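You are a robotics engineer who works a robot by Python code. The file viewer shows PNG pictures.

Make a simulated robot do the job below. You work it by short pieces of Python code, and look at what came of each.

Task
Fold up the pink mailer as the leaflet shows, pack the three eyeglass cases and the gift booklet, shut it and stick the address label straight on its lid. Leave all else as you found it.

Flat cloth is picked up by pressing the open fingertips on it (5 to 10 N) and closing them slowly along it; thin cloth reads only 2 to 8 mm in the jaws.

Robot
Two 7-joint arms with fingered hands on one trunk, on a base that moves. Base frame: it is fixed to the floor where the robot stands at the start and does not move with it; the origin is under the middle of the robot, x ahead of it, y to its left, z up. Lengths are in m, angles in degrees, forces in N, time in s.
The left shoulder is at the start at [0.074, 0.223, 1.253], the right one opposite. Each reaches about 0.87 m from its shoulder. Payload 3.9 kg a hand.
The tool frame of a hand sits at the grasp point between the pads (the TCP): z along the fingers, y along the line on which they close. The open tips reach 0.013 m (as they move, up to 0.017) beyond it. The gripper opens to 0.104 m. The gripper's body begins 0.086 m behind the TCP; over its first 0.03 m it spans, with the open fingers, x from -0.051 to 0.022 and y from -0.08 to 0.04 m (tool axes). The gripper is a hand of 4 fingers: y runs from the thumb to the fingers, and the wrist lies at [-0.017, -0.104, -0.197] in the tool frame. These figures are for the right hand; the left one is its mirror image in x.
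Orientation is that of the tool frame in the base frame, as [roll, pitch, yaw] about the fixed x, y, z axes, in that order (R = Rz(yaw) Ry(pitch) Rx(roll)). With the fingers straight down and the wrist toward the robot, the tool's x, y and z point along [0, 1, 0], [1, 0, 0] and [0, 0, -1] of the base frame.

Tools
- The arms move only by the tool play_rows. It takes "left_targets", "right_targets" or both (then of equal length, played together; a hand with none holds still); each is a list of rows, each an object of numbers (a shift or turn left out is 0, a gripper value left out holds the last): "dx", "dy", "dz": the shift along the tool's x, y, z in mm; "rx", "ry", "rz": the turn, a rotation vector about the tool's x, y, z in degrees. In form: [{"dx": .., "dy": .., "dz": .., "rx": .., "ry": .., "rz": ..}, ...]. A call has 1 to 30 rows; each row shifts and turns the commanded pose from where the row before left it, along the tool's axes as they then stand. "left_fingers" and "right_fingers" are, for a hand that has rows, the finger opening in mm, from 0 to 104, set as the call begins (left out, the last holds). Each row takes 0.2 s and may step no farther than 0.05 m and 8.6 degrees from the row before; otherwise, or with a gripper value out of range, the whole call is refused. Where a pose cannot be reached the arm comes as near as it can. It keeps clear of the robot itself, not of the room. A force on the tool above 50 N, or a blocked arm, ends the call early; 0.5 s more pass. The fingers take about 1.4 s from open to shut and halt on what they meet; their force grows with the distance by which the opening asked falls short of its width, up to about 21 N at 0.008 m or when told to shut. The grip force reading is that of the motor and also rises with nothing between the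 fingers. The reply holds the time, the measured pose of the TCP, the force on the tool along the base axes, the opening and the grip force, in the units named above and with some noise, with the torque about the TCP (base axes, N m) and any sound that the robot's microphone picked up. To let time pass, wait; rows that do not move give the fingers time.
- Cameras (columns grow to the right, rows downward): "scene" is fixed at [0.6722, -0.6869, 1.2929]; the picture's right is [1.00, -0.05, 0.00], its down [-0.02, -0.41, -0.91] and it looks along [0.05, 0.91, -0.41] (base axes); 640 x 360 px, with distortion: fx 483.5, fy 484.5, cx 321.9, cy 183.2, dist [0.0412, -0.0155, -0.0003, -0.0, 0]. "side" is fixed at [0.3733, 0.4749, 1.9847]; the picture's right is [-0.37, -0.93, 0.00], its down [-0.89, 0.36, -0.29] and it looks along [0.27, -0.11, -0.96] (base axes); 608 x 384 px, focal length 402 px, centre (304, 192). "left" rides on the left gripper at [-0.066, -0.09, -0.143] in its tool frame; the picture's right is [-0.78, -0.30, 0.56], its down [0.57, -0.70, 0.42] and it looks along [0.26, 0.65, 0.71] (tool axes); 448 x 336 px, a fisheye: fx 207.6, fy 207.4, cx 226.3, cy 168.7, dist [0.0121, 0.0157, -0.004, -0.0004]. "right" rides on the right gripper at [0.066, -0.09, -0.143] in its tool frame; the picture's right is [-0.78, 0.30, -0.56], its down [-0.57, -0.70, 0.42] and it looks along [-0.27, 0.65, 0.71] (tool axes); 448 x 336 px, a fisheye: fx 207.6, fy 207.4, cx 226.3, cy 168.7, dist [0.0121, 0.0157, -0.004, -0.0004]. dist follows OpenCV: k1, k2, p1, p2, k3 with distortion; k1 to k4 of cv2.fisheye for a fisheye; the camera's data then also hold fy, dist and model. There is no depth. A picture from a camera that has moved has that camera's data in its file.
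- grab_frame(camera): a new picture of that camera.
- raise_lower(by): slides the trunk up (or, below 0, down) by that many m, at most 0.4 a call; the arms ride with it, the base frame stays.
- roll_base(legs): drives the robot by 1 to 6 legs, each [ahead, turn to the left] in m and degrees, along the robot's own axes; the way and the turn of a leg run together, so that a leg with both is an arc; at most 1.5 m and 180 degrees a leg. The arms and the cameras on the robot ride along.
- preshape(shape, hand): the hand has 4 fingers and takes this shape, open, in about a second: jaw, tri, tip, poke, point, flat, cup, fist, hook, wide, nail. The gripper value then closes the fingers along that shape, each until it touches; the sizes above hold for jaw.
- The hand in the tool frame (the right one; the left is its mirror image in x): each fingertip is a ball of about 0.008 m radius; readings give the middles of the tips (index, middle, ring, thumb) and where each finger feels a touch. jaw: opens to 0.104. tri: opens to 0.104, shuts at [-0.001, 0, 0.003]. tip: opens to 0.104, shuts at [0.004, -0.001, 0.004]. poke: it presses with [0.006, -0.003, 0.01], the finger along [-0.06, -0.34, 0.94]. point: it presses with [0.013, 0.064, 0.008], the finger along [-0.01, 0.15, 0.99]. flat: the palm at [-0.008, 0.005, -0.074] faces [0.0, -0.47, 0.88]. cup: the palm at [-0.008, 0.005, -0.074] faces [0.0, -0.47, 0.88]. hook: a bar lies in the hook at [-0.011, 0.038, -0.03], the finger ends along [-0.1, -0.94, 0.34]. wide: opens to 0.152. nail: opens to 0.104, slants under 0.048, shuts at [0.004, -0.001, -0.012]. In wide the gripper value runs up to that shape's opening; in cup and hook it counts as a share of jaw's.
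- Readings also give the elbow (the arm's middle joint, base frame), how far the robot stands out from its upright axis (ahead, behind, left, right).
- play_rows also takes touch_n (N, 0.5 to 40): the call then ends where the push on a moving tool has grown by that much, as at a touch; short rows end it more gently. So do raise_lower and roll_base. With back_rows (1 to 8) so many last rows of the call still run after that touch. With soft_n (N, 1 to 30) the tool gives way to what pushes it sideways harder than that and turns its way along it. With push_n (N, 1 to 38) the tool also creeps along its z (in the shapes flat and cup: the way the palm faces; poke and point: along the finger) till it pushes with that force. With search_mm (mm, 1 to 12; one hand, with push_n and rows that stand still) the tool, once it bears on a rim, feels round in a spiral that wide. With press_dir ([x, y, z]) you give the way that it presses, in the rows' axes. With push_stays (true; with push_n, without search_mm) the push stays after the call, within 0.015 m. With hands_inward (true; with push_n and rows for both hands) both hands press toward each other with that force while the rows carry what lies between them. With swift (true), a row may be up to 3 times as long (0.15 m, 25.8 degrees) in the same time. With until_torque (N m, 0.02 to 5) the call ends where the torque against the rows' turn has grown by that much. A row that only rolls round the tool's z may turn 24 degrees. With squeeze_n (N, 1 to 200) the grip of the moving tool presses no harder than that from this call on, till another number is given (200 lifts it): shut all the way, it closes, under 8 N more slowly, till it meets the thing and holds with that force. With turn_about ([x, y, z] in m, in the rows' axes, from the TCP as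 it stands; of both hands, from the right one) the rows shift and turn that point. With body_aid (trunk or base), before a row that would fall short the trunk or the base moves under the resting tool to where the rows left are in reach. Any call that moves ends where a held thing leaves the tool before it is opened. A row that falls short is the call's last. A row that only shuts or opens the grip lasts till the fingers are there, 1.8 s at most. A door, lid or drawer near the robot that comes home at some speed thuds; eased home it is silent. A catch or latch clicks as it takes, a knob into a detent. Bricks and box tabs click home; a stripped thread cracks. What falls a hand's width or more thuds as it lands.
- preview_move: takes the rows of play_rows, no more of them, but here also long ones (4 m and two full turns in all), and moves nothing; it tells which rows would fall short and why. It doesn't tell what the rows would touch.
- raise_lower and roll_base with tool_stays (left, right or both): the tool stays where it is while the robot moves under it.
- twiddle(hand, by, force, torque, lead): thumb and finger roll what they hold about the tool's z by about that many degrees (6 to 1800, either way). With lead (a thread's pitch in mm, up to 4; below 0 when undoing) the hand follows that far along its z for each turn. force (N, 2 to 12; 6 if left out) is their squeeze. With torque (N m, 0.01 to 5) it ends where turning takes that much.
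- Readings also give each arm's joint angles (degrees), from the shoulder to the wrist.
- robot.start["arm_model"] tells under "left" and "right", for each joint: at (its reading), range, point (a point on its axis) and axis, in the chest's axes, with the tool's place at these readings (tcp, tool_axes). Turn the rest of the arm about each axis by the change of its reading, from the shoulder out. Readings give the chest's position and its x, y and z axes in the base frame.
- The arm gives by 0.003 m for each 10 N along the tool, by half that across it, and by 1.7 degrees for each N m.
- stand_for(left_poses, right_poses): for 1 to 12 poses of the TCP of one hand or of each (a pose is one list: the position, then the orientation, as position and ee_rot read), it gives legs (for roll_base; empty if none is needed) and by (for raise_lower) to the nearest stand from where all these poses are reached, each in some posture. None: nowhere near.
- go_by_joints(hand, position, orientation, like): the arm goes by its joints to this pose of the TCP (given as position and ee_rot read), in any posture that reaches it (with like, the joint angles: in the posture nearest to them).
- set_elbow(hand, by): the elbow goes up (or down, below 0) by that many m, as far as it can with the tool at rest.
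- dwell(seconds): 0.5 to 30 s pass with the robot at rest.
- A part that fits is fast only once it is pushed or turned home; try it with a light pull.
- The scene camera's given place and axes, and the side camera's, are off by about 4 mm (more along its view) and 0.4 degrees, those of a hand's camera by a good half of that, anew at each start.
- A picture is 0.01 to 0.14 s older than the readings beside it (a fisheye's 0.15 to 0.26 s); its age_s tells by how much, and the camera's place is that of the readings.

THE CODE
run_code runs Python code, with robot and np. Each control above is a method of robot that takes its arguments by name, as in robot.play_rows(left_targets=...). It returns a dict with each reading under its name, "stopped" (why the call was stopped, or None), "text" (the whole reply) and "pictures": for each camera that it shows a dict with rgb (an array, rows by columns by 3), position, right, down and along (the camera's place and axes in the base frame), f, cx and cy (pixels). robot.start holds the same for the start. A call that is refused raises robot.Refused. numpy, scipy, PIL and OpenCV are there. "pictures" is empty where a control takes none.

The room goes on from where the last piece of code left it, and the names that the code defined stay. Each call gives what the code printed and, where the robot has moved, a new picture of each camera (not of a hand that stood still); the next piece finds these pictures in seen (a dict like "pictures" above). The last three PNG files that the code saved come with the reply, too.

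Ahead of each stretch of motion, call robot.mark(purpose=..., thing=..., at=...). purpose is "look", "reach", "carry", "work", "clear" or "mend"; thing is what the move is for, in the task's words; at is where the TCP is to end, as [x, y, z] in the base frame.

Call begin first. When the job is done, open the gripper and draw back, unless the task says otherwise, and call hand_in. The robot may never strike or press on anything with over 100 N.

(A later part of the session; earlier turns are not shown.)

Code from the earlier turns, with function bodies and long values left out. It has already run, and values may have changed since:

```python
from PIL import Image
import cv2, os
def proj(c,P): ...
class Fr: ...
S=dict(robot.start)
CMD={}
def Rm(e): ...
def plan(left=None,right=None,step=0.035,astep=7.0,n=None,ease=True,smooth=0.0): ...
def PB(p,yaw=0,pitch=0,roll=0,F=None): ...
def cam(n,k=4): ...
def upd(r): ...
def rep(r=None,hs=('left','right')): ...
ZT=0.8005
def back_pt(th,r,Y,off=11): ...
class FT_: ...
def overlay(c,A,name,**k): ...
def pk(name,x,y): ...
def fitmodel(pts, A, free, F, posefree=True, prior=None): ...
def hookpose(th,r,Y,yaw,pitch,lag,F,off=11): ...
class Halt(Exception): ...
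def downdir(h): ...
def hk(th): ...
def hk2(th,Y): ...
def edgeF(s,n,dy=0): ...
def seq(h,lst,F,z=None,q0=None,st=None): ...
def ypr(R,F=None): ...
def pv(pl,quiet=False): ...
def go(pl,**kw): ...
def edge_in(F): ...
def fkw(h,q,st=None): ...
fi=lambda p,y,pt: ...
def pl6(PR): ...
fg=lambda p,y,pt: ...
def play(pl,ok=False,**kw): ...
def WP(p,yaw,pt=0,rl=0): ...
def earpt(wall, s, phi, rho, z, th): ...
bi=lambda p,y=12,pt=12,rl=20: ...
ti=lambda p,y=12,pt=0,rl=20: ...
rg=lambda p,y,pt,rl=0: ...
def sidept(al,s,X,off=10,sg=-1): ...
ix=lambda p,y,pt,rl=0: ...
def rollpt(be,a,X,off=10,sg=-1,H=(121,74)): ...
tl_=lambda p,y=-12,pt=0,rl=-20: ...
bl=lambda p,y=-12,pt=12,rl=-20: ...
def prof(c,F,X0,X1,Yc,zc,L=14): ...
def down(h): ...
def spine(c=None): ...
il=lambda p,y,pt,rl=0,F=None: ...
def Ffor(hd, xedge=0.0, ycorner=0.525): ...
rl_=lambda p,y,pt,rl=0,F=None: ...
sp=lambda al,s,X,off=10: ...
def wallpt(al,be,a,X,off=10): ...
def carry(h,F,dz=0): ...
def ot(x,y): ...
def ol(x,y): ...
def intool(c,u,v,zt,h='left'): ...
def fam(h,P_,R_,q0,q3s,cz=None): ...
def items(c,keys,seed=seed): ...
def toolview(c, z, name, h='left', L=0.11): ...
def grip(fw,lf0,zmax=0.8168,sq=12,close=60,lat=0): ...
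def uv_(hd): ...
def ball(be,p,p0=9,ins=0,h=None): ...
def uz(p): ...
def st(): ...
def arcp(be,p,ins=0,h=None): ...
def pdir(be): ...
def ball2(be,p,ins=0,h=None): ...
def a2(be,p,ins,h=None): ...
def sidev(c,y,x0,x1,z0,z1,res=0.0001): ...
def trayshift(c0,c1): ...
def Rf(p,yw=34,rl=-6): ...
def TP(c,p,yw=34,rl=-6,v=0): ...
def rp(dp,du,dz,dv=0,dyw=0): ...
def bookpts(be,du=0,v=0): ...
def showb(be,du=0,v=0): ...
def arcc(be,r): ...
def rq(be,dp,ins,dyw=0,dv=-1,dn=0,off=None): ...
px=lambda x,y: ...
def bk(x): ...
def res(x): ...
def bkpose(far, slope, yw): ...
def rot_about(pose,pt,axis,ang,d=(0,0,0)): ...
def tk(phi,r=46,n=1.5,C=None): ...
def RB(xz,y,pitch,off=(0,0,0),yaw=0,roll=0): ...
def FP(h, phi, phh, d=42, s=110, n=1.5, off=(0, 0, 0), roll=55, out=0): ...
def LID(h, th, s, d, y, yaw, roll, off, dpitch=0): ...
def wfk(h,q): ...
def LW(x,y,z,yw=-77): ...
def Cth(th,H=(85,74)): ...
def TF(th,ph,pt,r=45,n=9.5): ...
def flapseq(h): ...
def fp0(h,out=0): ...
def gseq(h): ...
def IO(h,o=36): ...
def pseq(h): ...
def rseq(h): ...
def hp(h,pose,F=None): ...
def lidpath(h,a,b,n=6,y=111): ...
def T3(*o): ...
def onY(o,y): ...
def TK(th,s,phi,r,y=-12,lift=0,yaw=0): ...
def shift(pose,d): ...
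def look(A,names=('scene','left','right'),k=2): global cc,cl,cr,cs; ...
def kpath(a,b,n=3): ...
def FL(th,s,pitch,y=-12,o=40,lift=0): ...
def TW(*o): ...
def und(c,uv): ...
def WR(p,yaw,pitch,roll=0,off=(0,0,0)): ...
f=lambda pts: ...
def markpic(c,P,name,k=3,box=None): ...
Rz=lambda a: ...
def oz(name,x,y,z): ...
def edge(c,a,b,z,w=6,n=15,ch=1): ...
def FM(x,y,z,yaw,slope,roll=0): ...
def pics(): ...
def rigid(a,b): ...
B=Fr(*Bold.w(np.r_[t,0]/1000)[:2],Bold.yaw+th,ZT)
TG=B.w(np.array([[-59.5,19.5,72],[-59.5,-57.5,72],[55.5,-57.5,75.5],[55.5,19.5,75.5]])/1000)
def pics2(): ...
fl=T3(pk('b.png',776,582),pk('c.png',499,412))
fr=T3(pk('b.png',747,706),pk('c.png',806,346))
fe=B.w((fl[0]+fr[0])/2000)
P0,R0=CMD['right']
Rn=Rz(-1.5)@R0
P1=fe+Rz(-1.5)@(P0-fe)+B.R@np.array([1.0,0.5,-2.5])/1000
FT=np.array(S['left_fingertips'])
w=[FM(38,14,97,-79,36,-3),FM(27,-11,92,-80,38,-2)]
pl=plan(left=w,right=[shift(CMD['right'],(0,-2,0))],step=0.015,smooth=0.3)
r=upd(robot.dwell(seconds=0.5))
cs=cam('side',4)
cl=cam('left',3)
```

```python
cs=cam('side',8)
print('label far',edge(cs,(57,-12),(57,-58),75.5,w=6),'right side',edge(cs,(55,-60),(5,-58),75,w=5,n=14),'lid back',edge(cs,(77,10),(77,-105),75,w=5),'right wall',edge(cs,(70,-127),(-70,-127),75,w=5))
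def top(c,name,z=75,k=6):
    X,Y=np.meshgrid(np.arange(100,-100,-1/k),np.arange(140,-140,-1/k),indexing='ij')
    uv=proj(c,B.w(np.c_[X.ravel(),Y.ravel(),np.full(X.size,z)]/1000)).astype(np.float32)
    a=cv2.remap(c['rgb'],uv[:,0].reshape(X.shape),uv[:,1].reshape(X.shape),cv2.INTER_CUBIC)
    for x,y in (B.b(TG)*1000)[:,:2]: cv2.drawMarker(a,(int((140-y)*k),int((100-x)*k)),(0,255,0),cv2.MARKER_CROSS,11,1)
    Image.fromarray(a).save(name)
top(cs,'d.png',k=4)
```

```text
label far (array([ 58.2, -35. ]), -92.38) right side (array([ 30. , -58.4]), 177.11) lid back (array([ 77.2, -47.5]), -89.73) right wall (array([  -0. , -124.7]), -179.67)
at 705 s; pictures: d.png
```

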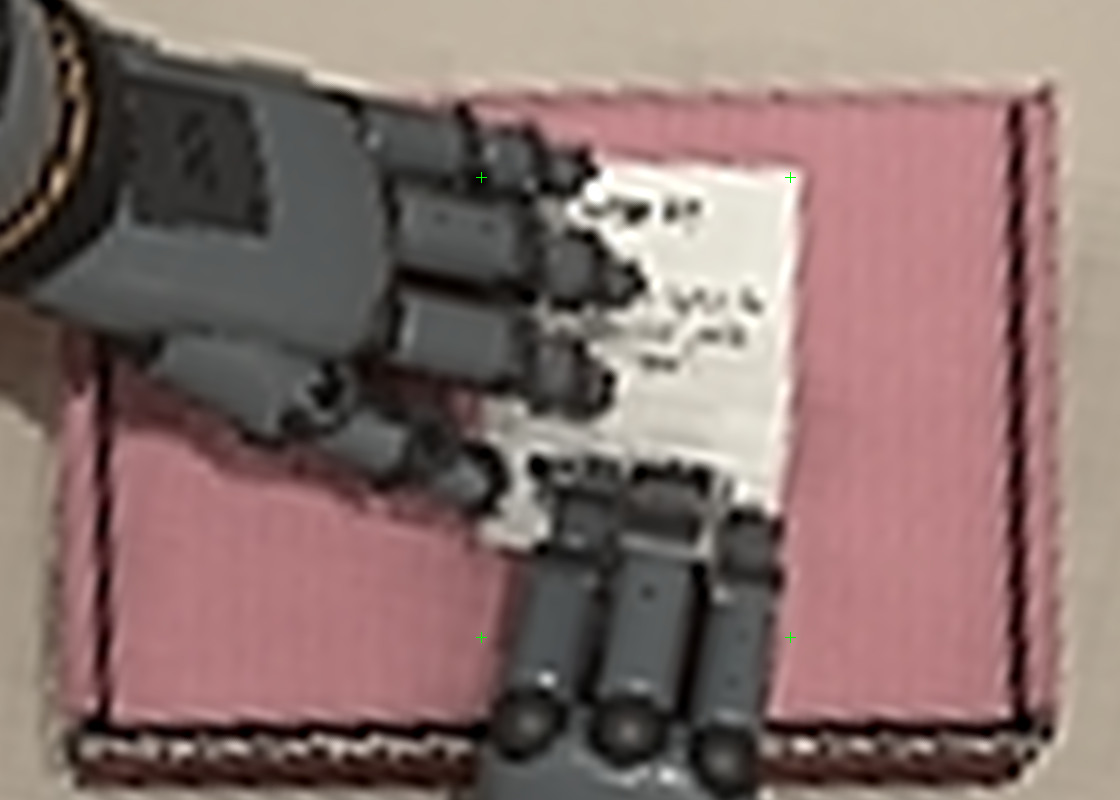

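```python
pv_=B.w(np.array([0.028,-0.013,0.075])); P0,R0=CMD['right']
tg=(pv_+Rz(3.6)@(P0-pv_),Rz(3.6)@R0)
robot.mark(purpose='mend',thing='address label',at=list(tg[0]))
r=go(plan(right=[tg],n=3),hold=3); rep(r,('left',))
cs=cam('side',8); cc=cam('scene',4)
def ang():
    print('label far',edge(cs,(58,-12),(58,-56),75.5,w=6),'right side',edge(cs,(55,-58),(5,-58),75,w=5,n=14),'lid back',edge(cs,(77,10),(77,-105),75,w=5),'right wall',edge(cs,(70,-125),(-70,-125),75,w=5))
ang(); top(cs,'d.png',k=4); markpic(cc,TG,'b.png',9,(240,90,370,200))
```

```text
t 706.7 stopped: None
  | left_mean force: [-0.11, 0.13, 5.2]
  | left_touch: [[-0.0181, 0.097, -0.0166], [0.012, 0.1064, -0.0143], -, -]
  | right_mean force: [-0.53, 0.25, -0.72]
  | right_touch: [[0.0063, -0.0011, 0.002], [-0.0115, 0.0003, 0.0022], -, [0.001, -0.0018, 0.0048]]
  | right joints allow a turn about the tool's z of: [60.0, -70.0]
right B pos [-38.4 -19.2 102.2] err [0.2 1.  1. ] F(B) [-1.7 -0.4  0.4] w 0.0 gf 7.8 q [22, 23, -50, 108, 108, 60, -98] elb [0.17 0.14 0.89]
    tips [[-32.8, -12.9, 105.0], [-34.4, -29.7, 105.4], [-41.2, -47.2, 105.9], [-38.3, -18.3, 93.7]]
    touch(B) right [[-36.2, -13.3, 100.0], [-37.5, -30.9, 102.7], None, [-34.4, -18.9, 98.8]]
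t 706.7 stopped: None
  | left_mean force: [-0.11, 0.13, 5.2]
  | left_touch: [[-0.0181, 0.097, -0.0166], [0.012, 0.1064, -0.0143], -, -]
  | right_mean force: [-0.53, 0.25, -0.72]
  | right_touch: [[0.0063, -0.0011, 0.002], [-0.0115, 0.0003, 0.0022], -, [0.001, -0.0018, 0.0048]]
  | right joints allow a turn about the tool's z of: [60.0, -70.0]
left B pos [-3.2 91.1 79. ] err [-1.6 -0.3  1.8] F(B) [-0.8  0.9  5.3] w 0.0001 gf 0.0 q [98, 43, -124, 58, -18, 52, 105] elb [0.47 0.71 1.21]
    tips [[-2.4, -8.9, 87.1], [25.9, -13.5, 81.0], [52.8, -0.7, 84.9], [-32.4, 21.5, 118.2]]
    touch(B) left [[-3.8, -9.0, 80.0], [27.2, -12.5, 75.1], None, None]
label far (array([ 59.1, -34. ]), -89.57) right side (array([ 30. , -58.8]), -179.64) lid back (array([ 77.2, -47.5]), -89.47) right wall (array([  -0. , -125.4]), -179.42)
at 707 s; pictures: scene, right, left, side, d.png, b.png
```

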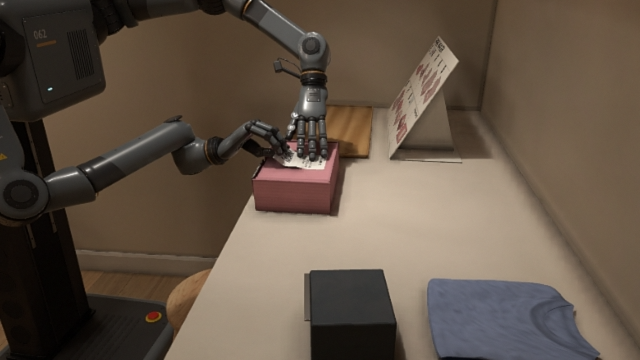

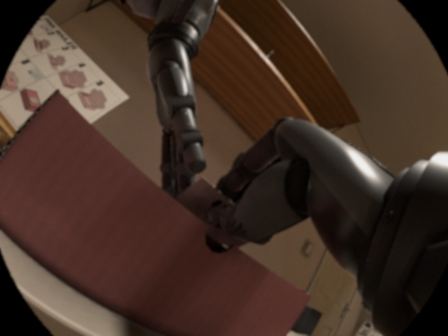

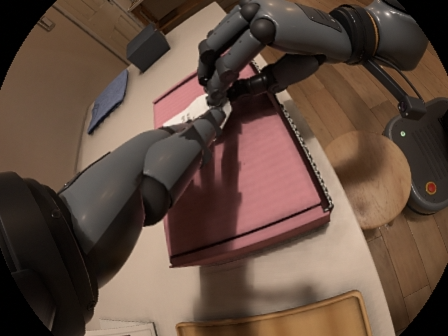

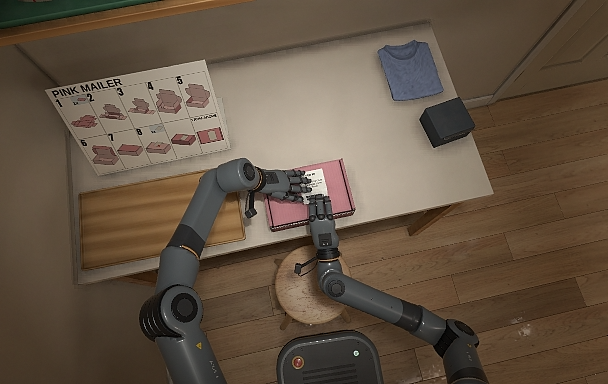

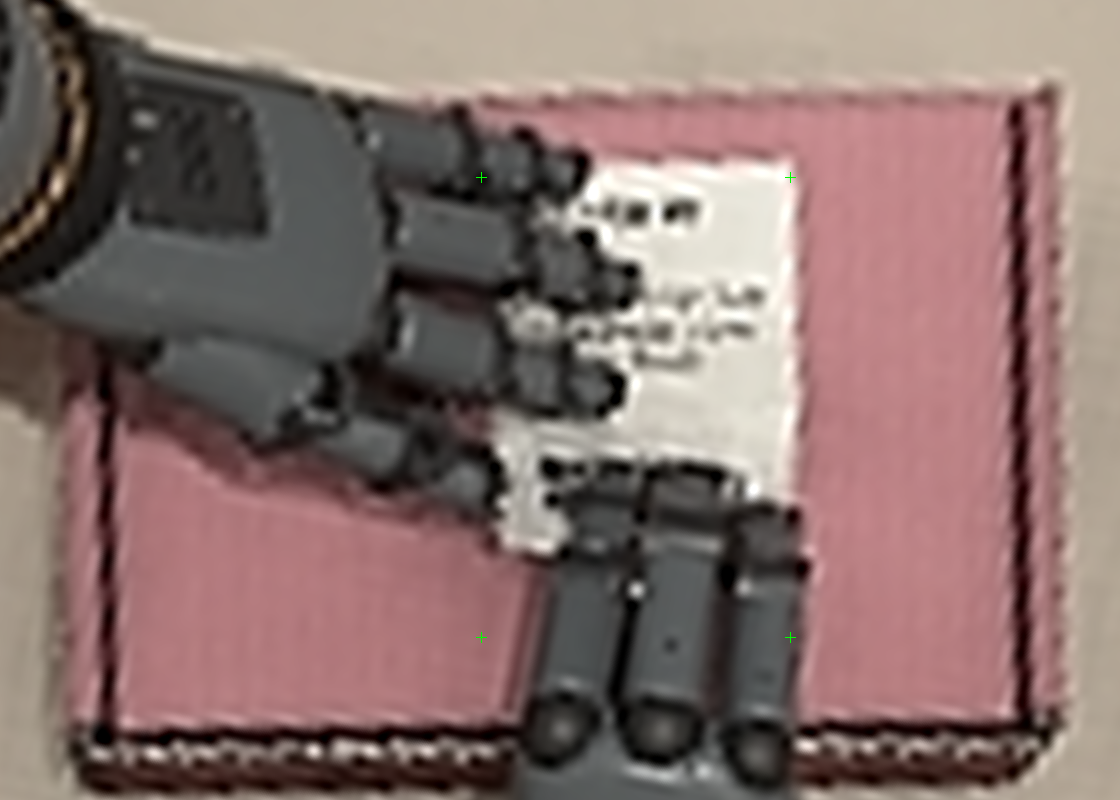

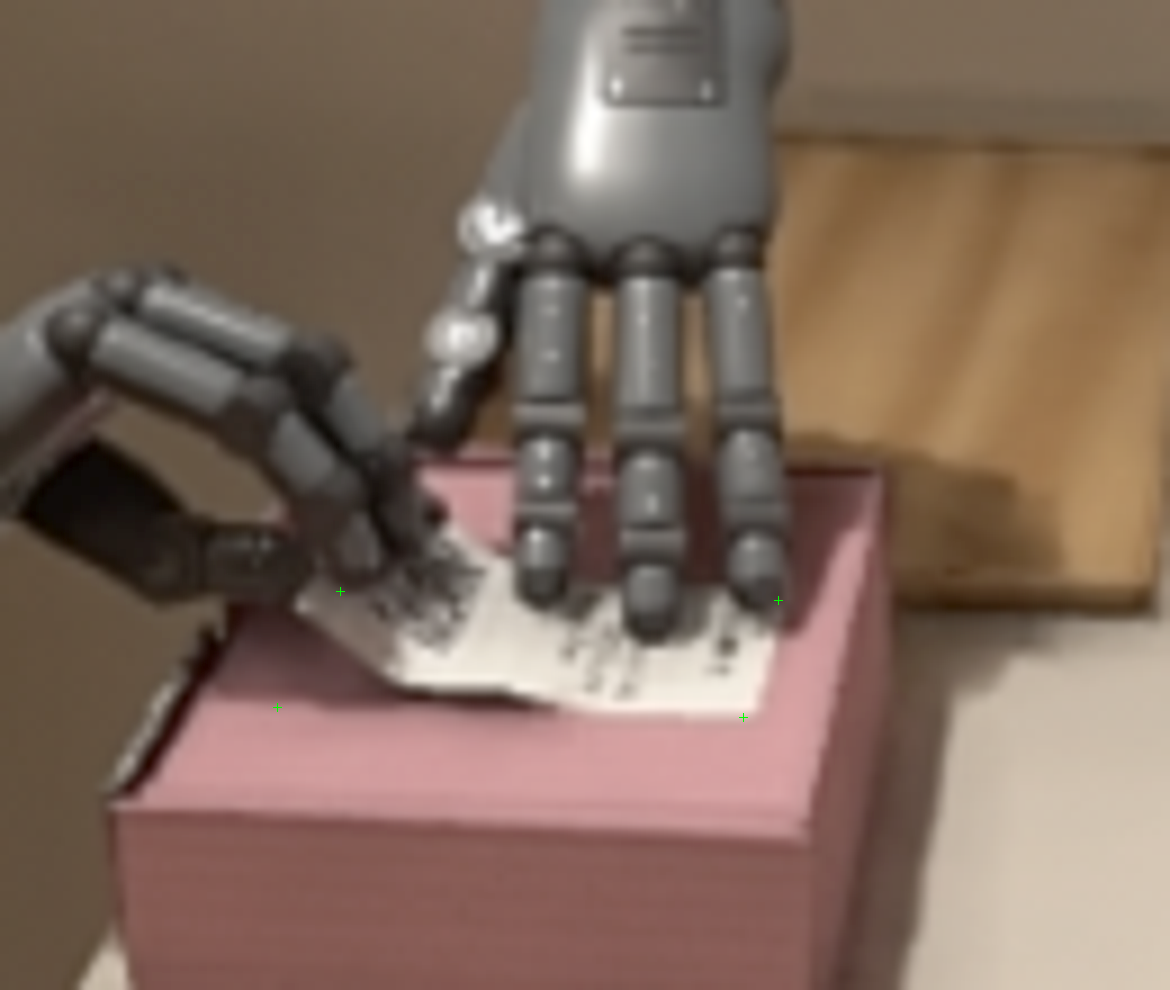

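```python
robot.mark(purpose='work',thing='address label',at=list(shift(CMD['left'],(0,0,-5))[0]))
L0=CMD['left']; R0=CMD['right']
pl={'left':[shift(L0,(0,0,-d)) for d in (0,1.5,3,4.5,6)],'right':[shift(R0,(0.5,0,1))]*5}
r=go(pl,rf=9,hold=2,ok=True,squeeze_n=200)
robot.mark(purpose='clear',thing='address label',at=list(shift(R0,(-40,0,2))[0]))
R0=CMD['right']
r=go({'right':[shift(R0,(-d,0,0)) for d in (2,4,6,8,10,12)]},hold=2,ok=True); rep(r,('left',))
cs=cam('side',6); cc=cam('scene',4); cl=cam('left',3)
ang(); top(cs,'d.png',k=4); markpic(cc,TG,'b.png',9,(240,90,370,200)); markpic(cl,TG,'a.png',8,(140,50,300,170))
```

```text
t 708.6 stopped: None
  | left_mean force: [-0.27, 2.31, 9.79]
  | left_touch: [[-0.0174, 0.0968, -0.0173], [0.012, 0.1073, -0.0151], -, -]
  | right_mean force: [0.42, -0.85, -0.66]
  | right_touch: [-, -, -, [0.002, -0.0056, 0.0044]]
  | left joints allow a turn about the tool's z of: [30.0, -40.0]
  | right joints allow a turn about the tool's z of: [60.0, -70.0]
left B pos [-3.3 91.7 75.8] err [-1.6  0.3  4.6] F(B) [-0.4  1.8 10.2] w 0.096 gf 0.0 q [97, 44, -123, 59, -18, 51, 105] elb [0.47 0.71 1.2 ]
    tips [[-2.7, -7.3, 85.7], [26.6, -13.2, 79.6], [53.1, 0.2, 83.4], [-32.4, 22.5, 115.9]]
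right B pos [-38.2 -19.6 104. ] err [-0.   0.6  1.8] F(B) [-0.2 -0.7 -0.5] w 0.0106 gf 0.1 q [22, 23, -50, 108, 108, 60, -98] elb [0.16 0.14 0.89]
    tips [[-31.3, -11.4, 110.5], [-32.6, -30.7, 111.8], [-39.8, -48.8, 110.8], [-41.2, -19.2, 89.4]]
    touch(B) left [[-2.8, -8.1, 78.9], [27.8, -12.8, 74.3], None, None]
    touch(B) right [None, None, None, [-35.7, -18.4, 97.1]]
t 711.3 stopped: None
  | left_mean force: [-0.65, 0.92, 10.16]
  | left_touch: [-, [0.0119, 0.1066, -0.0141], -, -]
  | right_mean force: [-0.15, -0.05, -0.08]
  | right joints allow a turn about the tool's z of: [70.0, -70.0]
right B pos [-49.8 -19.5 103.4] err [0.4 0.7 1.2] F(B) [0.4 0.2 0.6] w 0.009 gf 0.0 q [20, 24, -50, 110, 107, 60, -98] elb [0.16 0.14 0.89]
    tips [[-42.1, -11.4, 113.3], [-43.5, -30.1, 114.9], [-48.8, -49.2, 117.0], [-51.5, -20.3, 90.3]]
t 711.3 stopped: None
  | left_mean force: [-0.65, 0.92, 10.16]
  | left_touch: [-, [0.0119, 0.1066, -0.0141], -, -]
  | right_mean force: [-0.15, -0.05, -0.08]
  | right joints allow a turn about the tool's z of: [70.0, -70.0]
left B pos [-4.5 91.4 75.6] err [-2.9  0.1  4.4] F(B) [-0.9  1.1 10.6] w 0.0 gf 0.1 q [97, 43, -123, 59, -18, 51, 104] elb [0.47 0.71 1.2 ]
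    tips [[-4.2, -8.7, 87.2], [24.7, -12.7, 79.5], [51.5, -0.2, 83.3], [-33.9, 22.5, 115.9]]
    touch(B) left [None, [25.9, -12.4, 73.4], None, None]
label far (array([ 57.9, -34. ]), -88.95) right side (array([ 30. , -59.1]), -179.42) lid back (array([ 75.8, -47.5]), -89.49) right wall (array([  -0. , -125.5]), -179.46)
at 711 s; pictures: scene, right, side, d.png, b.png, a.png
```

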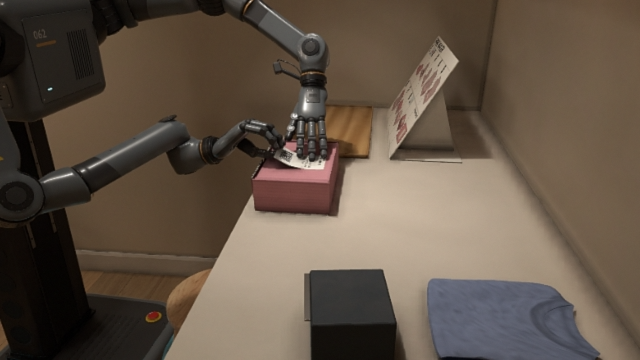

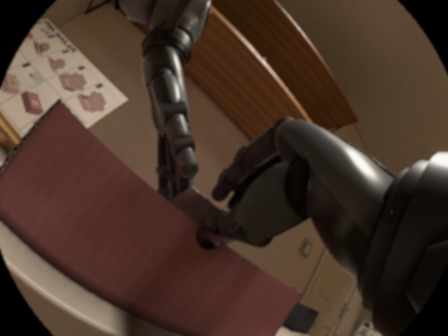

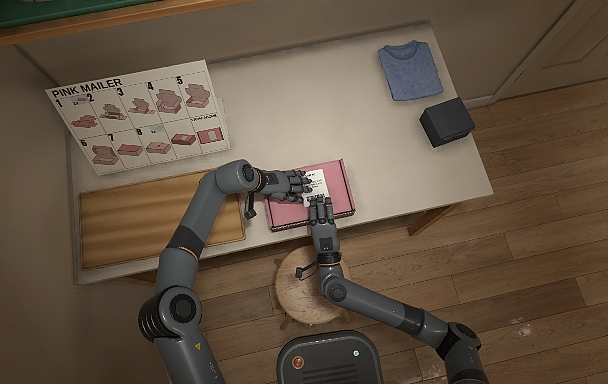

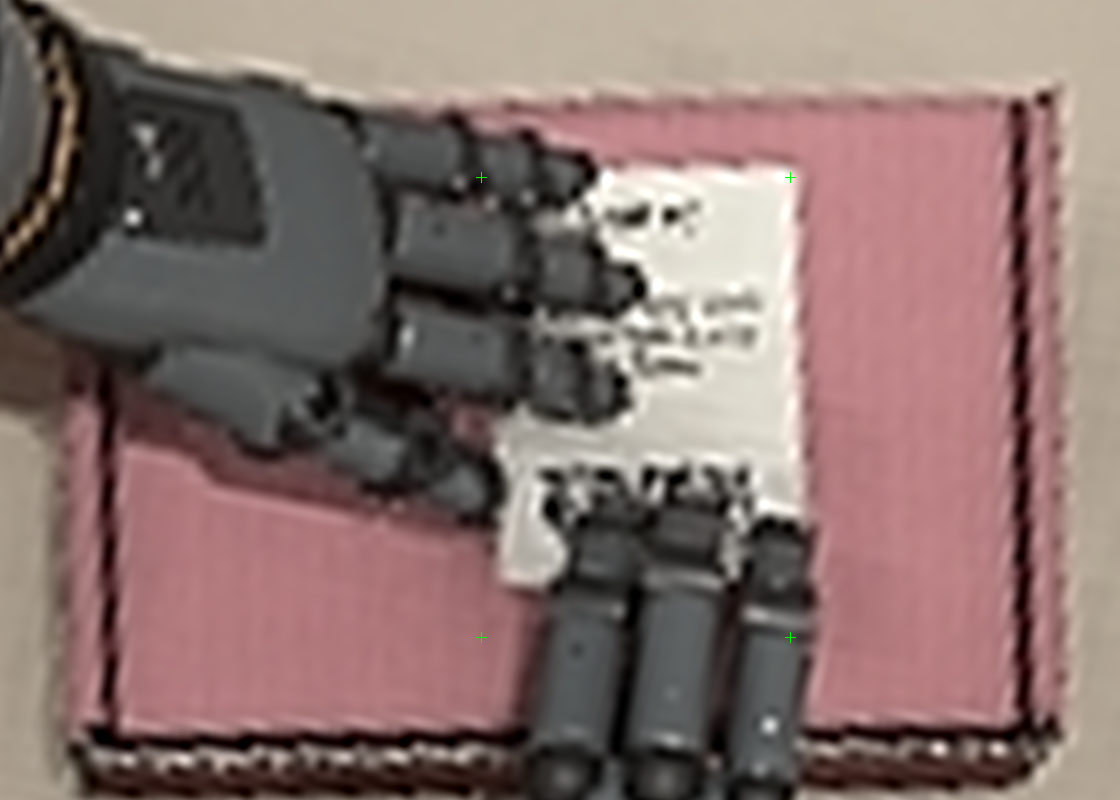

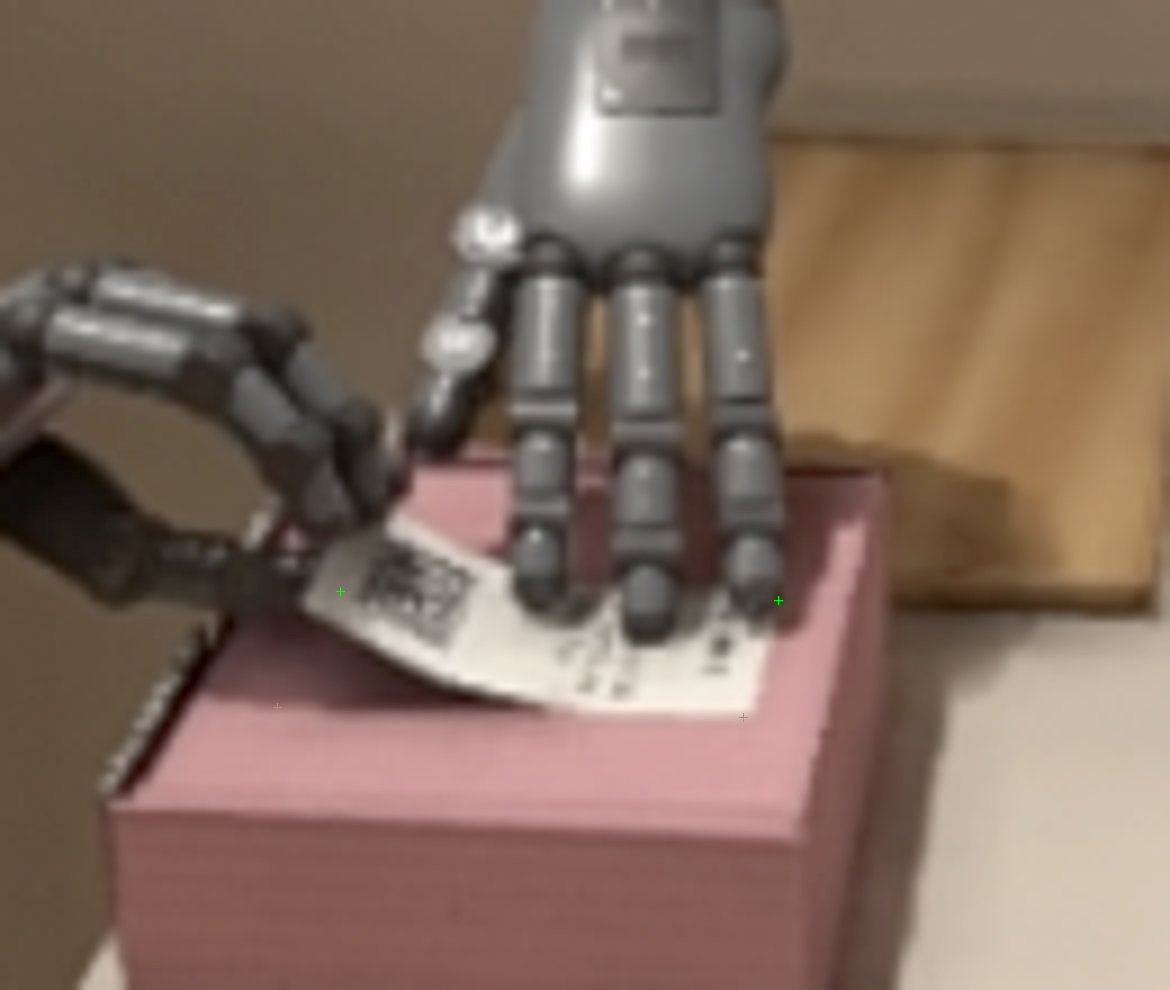

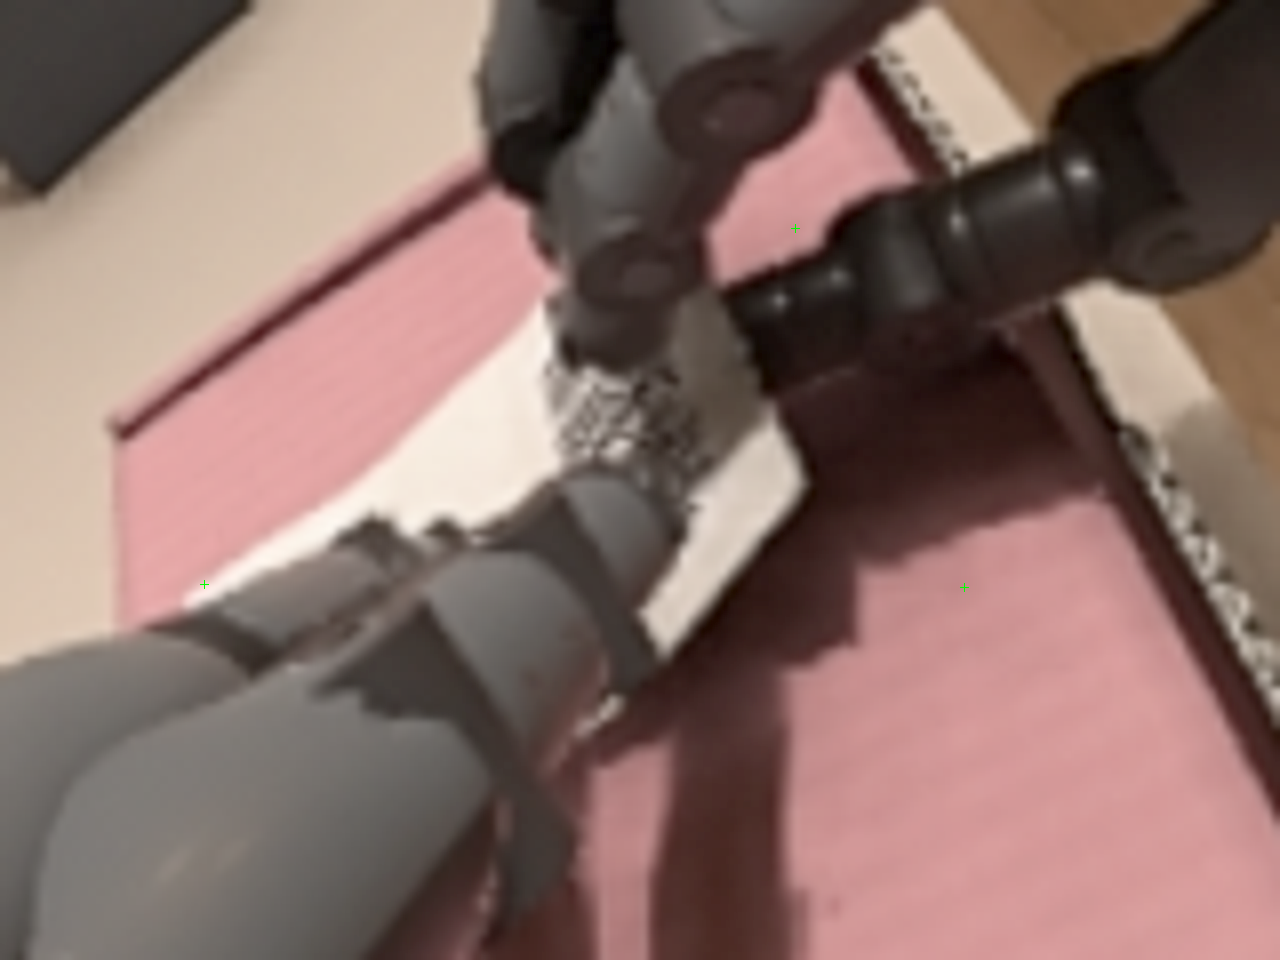

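```python
R0=CMD['right']
r=go({'right':[shift(R0,(-d,0,d*0.1)) for d in (2.5,5,8,12,18,28,42,55)]},hold=2,ok=True); rep(r,('left',))
cs=cam('side',6); cc=cam('scene',4); cl=cam('left',3)
ang(); top(cs,'d.png',k=4); markpic(cc,TG,'b.png',9,(240,90,370,200)); markpic(cl,TG,'a.png',8,(140,50,300,170))
```

```text
t 713.6 stopped: None
  | left_mean force: [-0.62, 0.13, 9.79]
  | left_touch: [-, [0.0119, 0.1066, -0.0157], -, -]
  | right_mean force: [-0.34, 0.22, 0.39]
  | right joints allow a turn about the tool's z of: [70.0, -70.0]
right B pos [-106.6  -18.6  110.7] err [-1.4  1.5  3. ] F(B) [-0.1 -0.1 -0.2] w 0.009 gf 0.1 q [14, 27, -53, 120, 105, 64, -102] elb [0.12 0.13 0.88]
    tips [[-99.0, -10.5, 120.6], [-100.3, -29.2, 122.2], [-105.7, -48.3, 124.3], [-108.3, -19.4, 97.6]]
t 713.6 stopped: None
  | left_mean force: [-0.62, 0.13, 9.79]
  | left_touch: [-, [0.0119, 0.1066, -0.0157], -, -]
  | right_mean force: [-0.34, 0.22, 0.39]
  | right joints allow a turn about the tool's z of: [70.0, -70.0]
left B pos [-4.5 91.1 75.6] err [-2.8 -0.2  4.4] F(B) [-0.7  0.5 10.7] w 0.0 gf 0.0 q [97, 43, -123, 59, -18, 51, 104] elb [0.47 0.71 1.2 ]
    tips [[-4.1, -9.0, 87.2], [25.7, -12.9, 77.7], [51.6, -0.5, 83.3], [-33.8, 22.2, 115.9]]
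    touch(B) left [None, [26.1, -12.9, 75.0], None, None]
label far (array([ 57.9, -34. ]), -88.95) right side (array([ 30., -59.]), -179.79) lid back (array([ 75.9, -47.5]), -89.64) right wall (array([  -0. , -125.5]), -179.47)
at 714 s; pictures: scene, right, side, d.png, b.png, a.png
```

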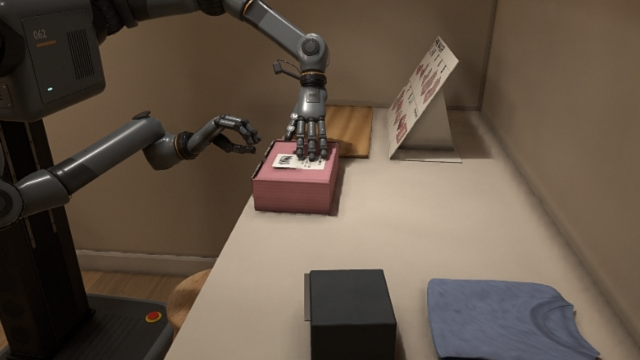

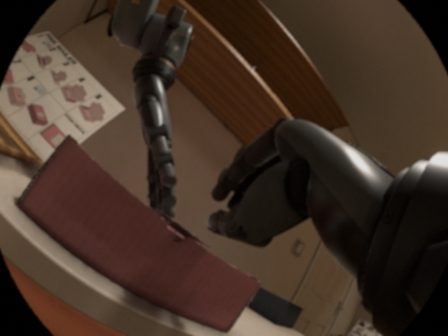

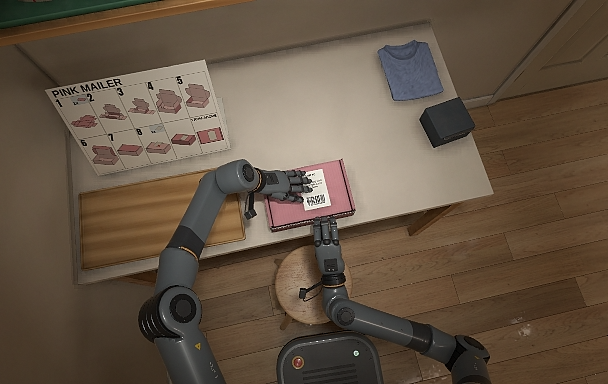

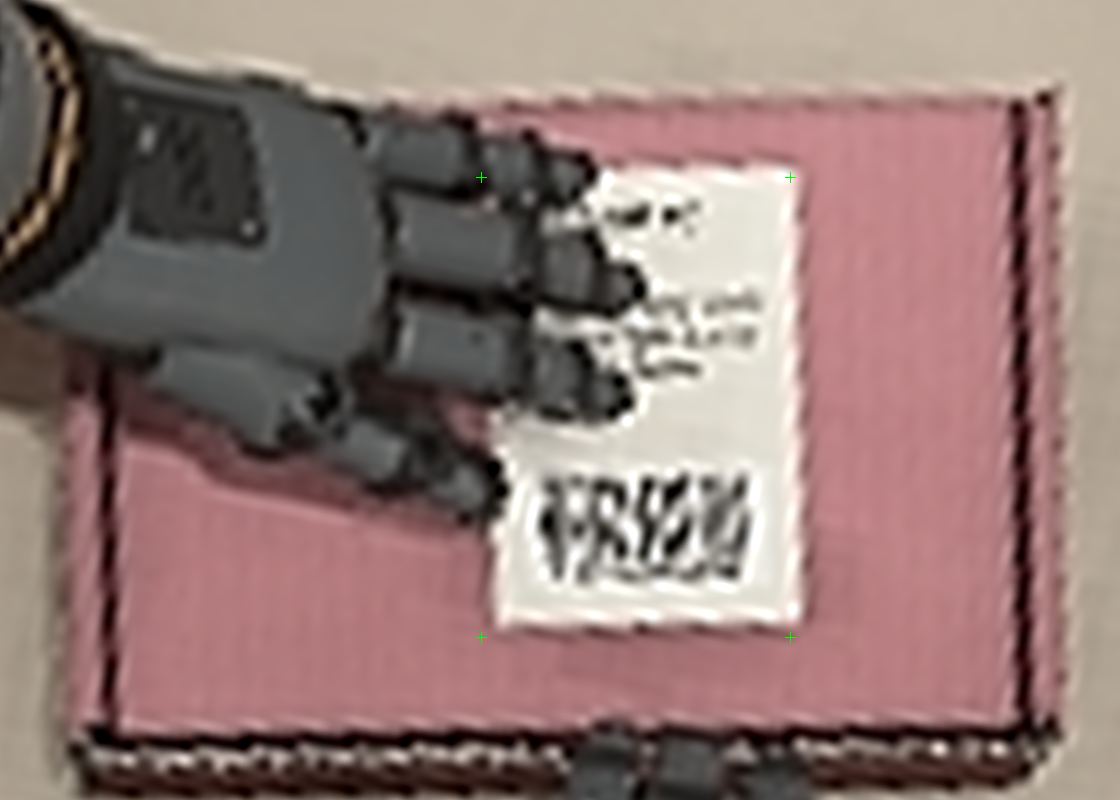

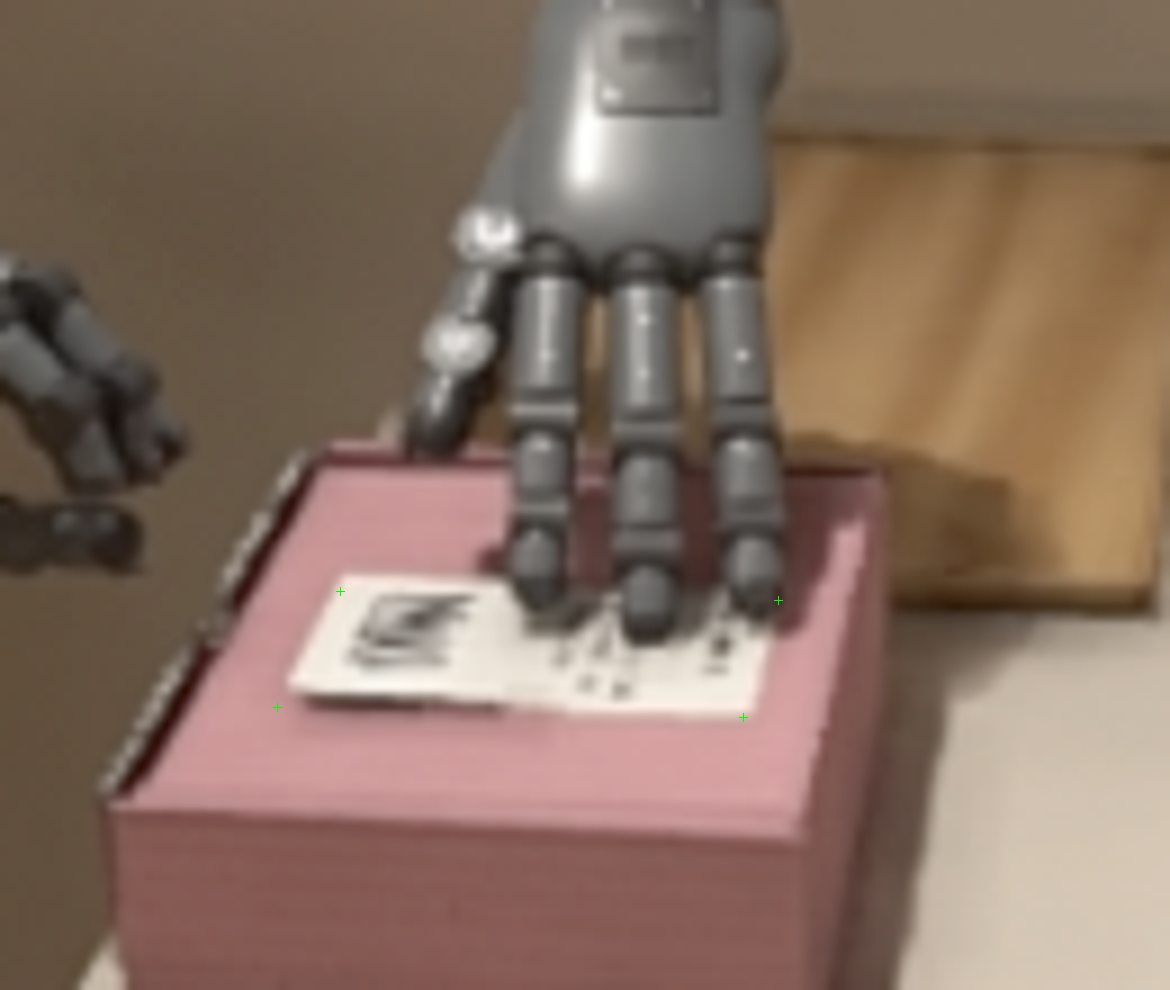

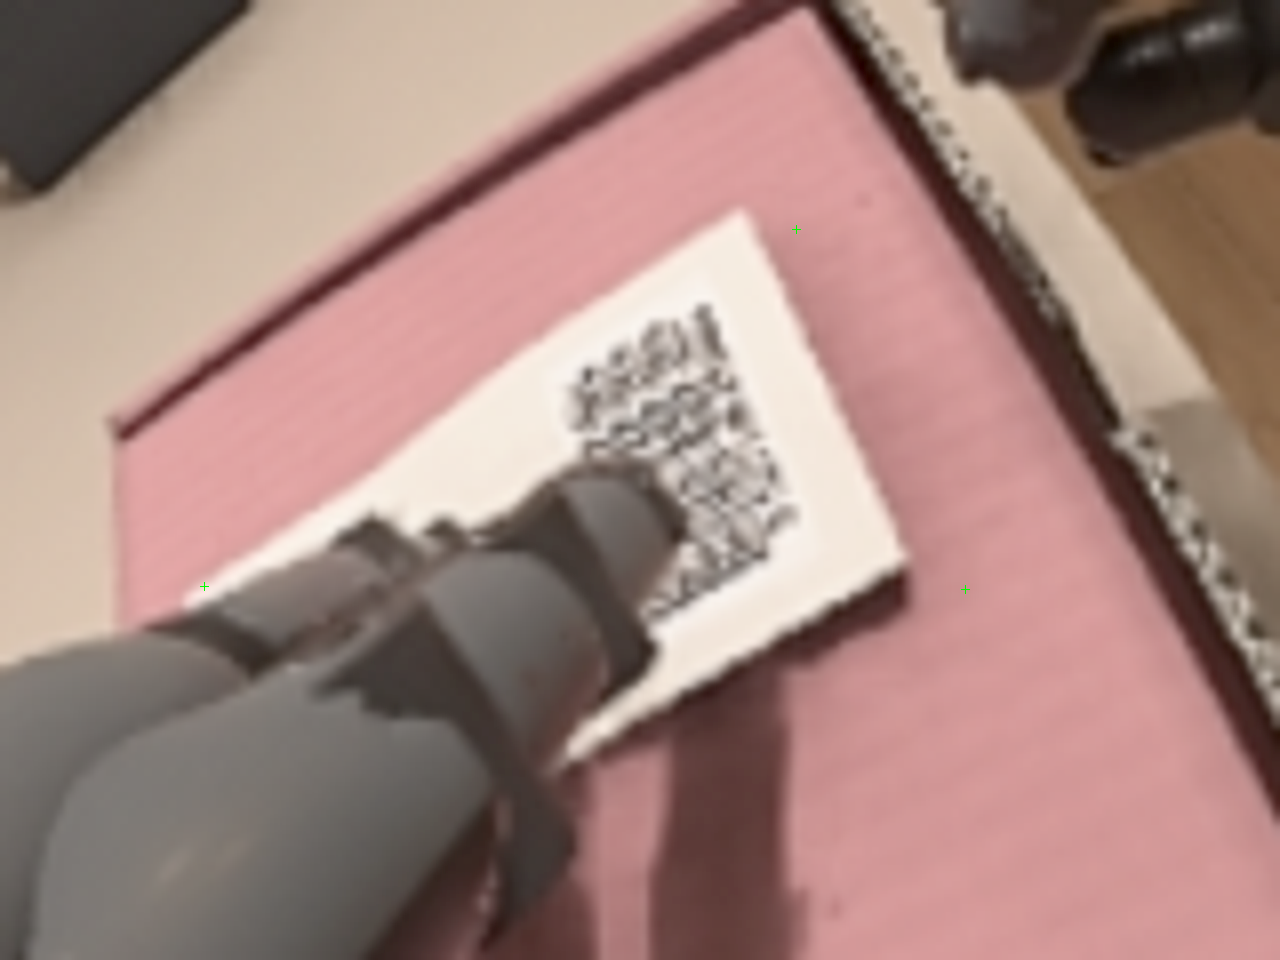

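```python
B=Fr(*B.w(np.array([-0.0025,-0.0008,0]))[:2],B.yaw+0.45,ZT)
print(edge(cs,(60,-12),(60,-56),75.5,w=6),edge(cs,(55,-58),(5,-58),75,w=5,n=14),edge(cs,(78,10),(78,-105),75,w=5),edge(cs,(70,-125),(-70,-125),75,w=5),edge(cs,(-70,125),(-20,125),75,w=5))
MID=np.array([11.4,106,-19])/1000; FT=np.array([[-16.8,94.3,-24.6],[11.4,106,-19],[38.8,96.8,-23.1],[-42.2,56.3,-47.8]])/1000
wl=[FM(29,-12,95,-78,36,-2),FM(42,-14,104,-42,23,-1),FM(55,-19.5,91,-4,10,0)]
wr=[PB((-112,-110,125),8,58),PB((-105,-215,150),20,40)]
pl=plan(left=wl,right=wr,smooth=0.4); print(pv(pl))
seq('left',wl+[FM(55,-19.5,78,-4,10,0),FM(-55,-19.5,76,-4,10,0)],B,q0=S['left_joint angles'])
for a,b in list(zip(pl['left'],pl['right']))[::2]: print([(B.b(a[0]+a[1]@o)*1000).round() for o in FT],hp('left',a)['cam'],hp('left',a)['wrist'],'R',hp('right',b)['cam'])
```

```text
(array([ 60.2, -34. ]), -89.36) (array([ 30. , -58.5]), 179.74) (array([ 78. , -47.5]), -90.11) (array([  -0. , -124.9]), -179.67) (array([-45. , 127.9]), 0.92)
13 rows; every row is in reach
True
l [-5. 91. 91.] q [  99.   46. -124.   62.  -18.   50.  108.] 0.0 0.0 elb [0.46 0.72 1.22]
l [-43.  47.  76.] q [ 112.   51. -138.   98.   -9.   -0.  134.] 0.0 0.0 elb [0.44 0.73 1.27]
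l [-41. -24.  40.] q [ 112.   27. -135.  105.   29.  -52.  143.] 0.0 0.0 elb [0.44 0.61 1.25]
l [-41. -24.  27.] q [ 110.   26. -136.  103.   28.  -53.  144.] 0.0 0.0 elb [0.45 0.61 1.24]
l [-151.  -24.   25.] q [ 113.   26. -134.  122.   27.  -68.  152.] 0.0 0.0 elb [0.44 0.61 1.26]
[array([ 0., -7., 97.]), array([ 30., -12.,  89.]), array([55.,  1., 93.]), array([-31.,  21., 126.])] [-76. 146. 242.] [  5. 169. 294.] R [-262.   52.   70.]
[array([  6., -18., 105.]), array([ 37., -17.,  98.]), array([ 58.,   2., 102.]), array([-31.,   5., 131.])] [-109.  123.  235.] [-37. 167. 289.] R [-274.    7.   91.]
[array([ 12., -25., 107.]), array([ 41., -17., 101.]), array([ 58.,   7., 105.]), array([-31.,  -9., 130.])] [-139.   95.  222.] [-82. 157. 276.] R [-284.  -40.  112.]
[array([ 17., -28., 108.]), array([ 44., -15., 103.]), array([ 54.,  12., 106.]), array([-30., -22., 128.])] [-164.   60.  208.] [-125.  137.  260.] R [-289.  -86.  134.]
[array([ 29., -37., 102.]), array([ 53., -17.,  99.]), array([ 57.,  11., 102.]), array([-19., -41., 118.])] [-174.   10.  186.] [-157.   94.  238.] R [-287. -131.  159.]
[array([ 37., -43.,  97.]), array([ 56., -19.,  95.]), array([53., 10., 97.]), array([-10., -58., 109.])] [-177.  -42.  164.] [-184.   45.  214.] R [-283. -175.  183.]
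[array([ 40., -47.,  93.]), array([ 55., -20.,  91.]), array([47.,  9., 92.]), array([ -5., -69., 103.])] [-175.  -81.  148.] [-199.    4.  195.] R [-279. -208.  202.]
at 714 s; pictures: scene, side
```

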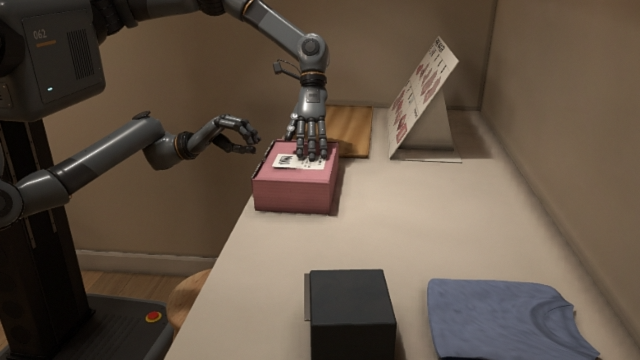

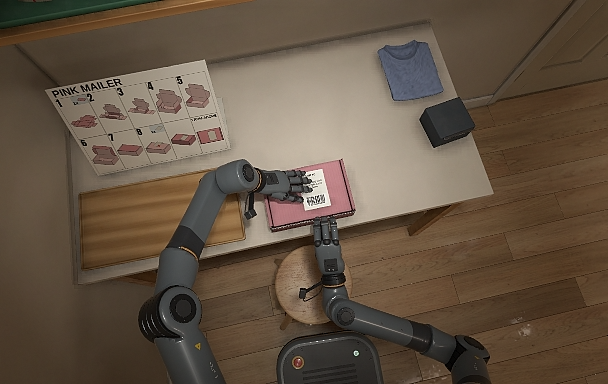

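```python
robot.mark(purpose='reach',thing='address label',at=list(wl[-1][0]))
pl=plan(left=wl,right=wr,smooth=0.4)
pl['left']=[shift(CMD['left'],(0,0,8))]+pl['left']; pl['right']=[CMD['right']]+pl['right']
r=go(pl,rf=40,hold=1)
TG=B.w(np.array([[-55,18.5,72],[-55,-58.5,72],[60,-58.5,75.5],[60,18.5,75.5]])/1000)
cs=cam('side',6); cc=cam('scene',4); cl=cam('left',3)
top(cs,'d.png',k=4); markpic(cc,TG,'b.png',9,(240,90,370,200)); markpic(cl,TG,'a.png',3)
```

```text
t 717.4 stopped: None
  | left joints allow a turn about the tool's z of: [190.0, -100.0]
  | right joints allow a turn about the tool's z of: [0.0, -20.0]
left B pos [-42.3 -22.3  36.2] err [-1.7  1.9 -4. ] F(B) [ 0.5 -0.1  0. ] w 0.0 gf 0.1 q [112, 26, -136, 105, 31, -53, 142] elb [0.45 0.61 1.26]
    tips [[40.2, -47.3, 88.5], [53.1, -19.6, 86.8], [46.4, 8.8, 88.9], [-5.9, -69.0, 97.3]]
right B pos [-105.2 -216.   151.7] err [-0.2 -1.   1.7] F(B) [0.2 0.  0. ] w 0.0364 gf 0.1 q [70, 100, -83, 133, 165, 24, -68] elb [ 0.07 -0.03  1.21]
    tips [[-85.8, -199.5, 165.9], [-79.5, -218.2, 166.3], [-74.0, -238.5, 168.9], [-123.7, -223.2, 131.8]]
at 717 s; pictures: scene, right, left, side, d.png, b.png, a.png
```

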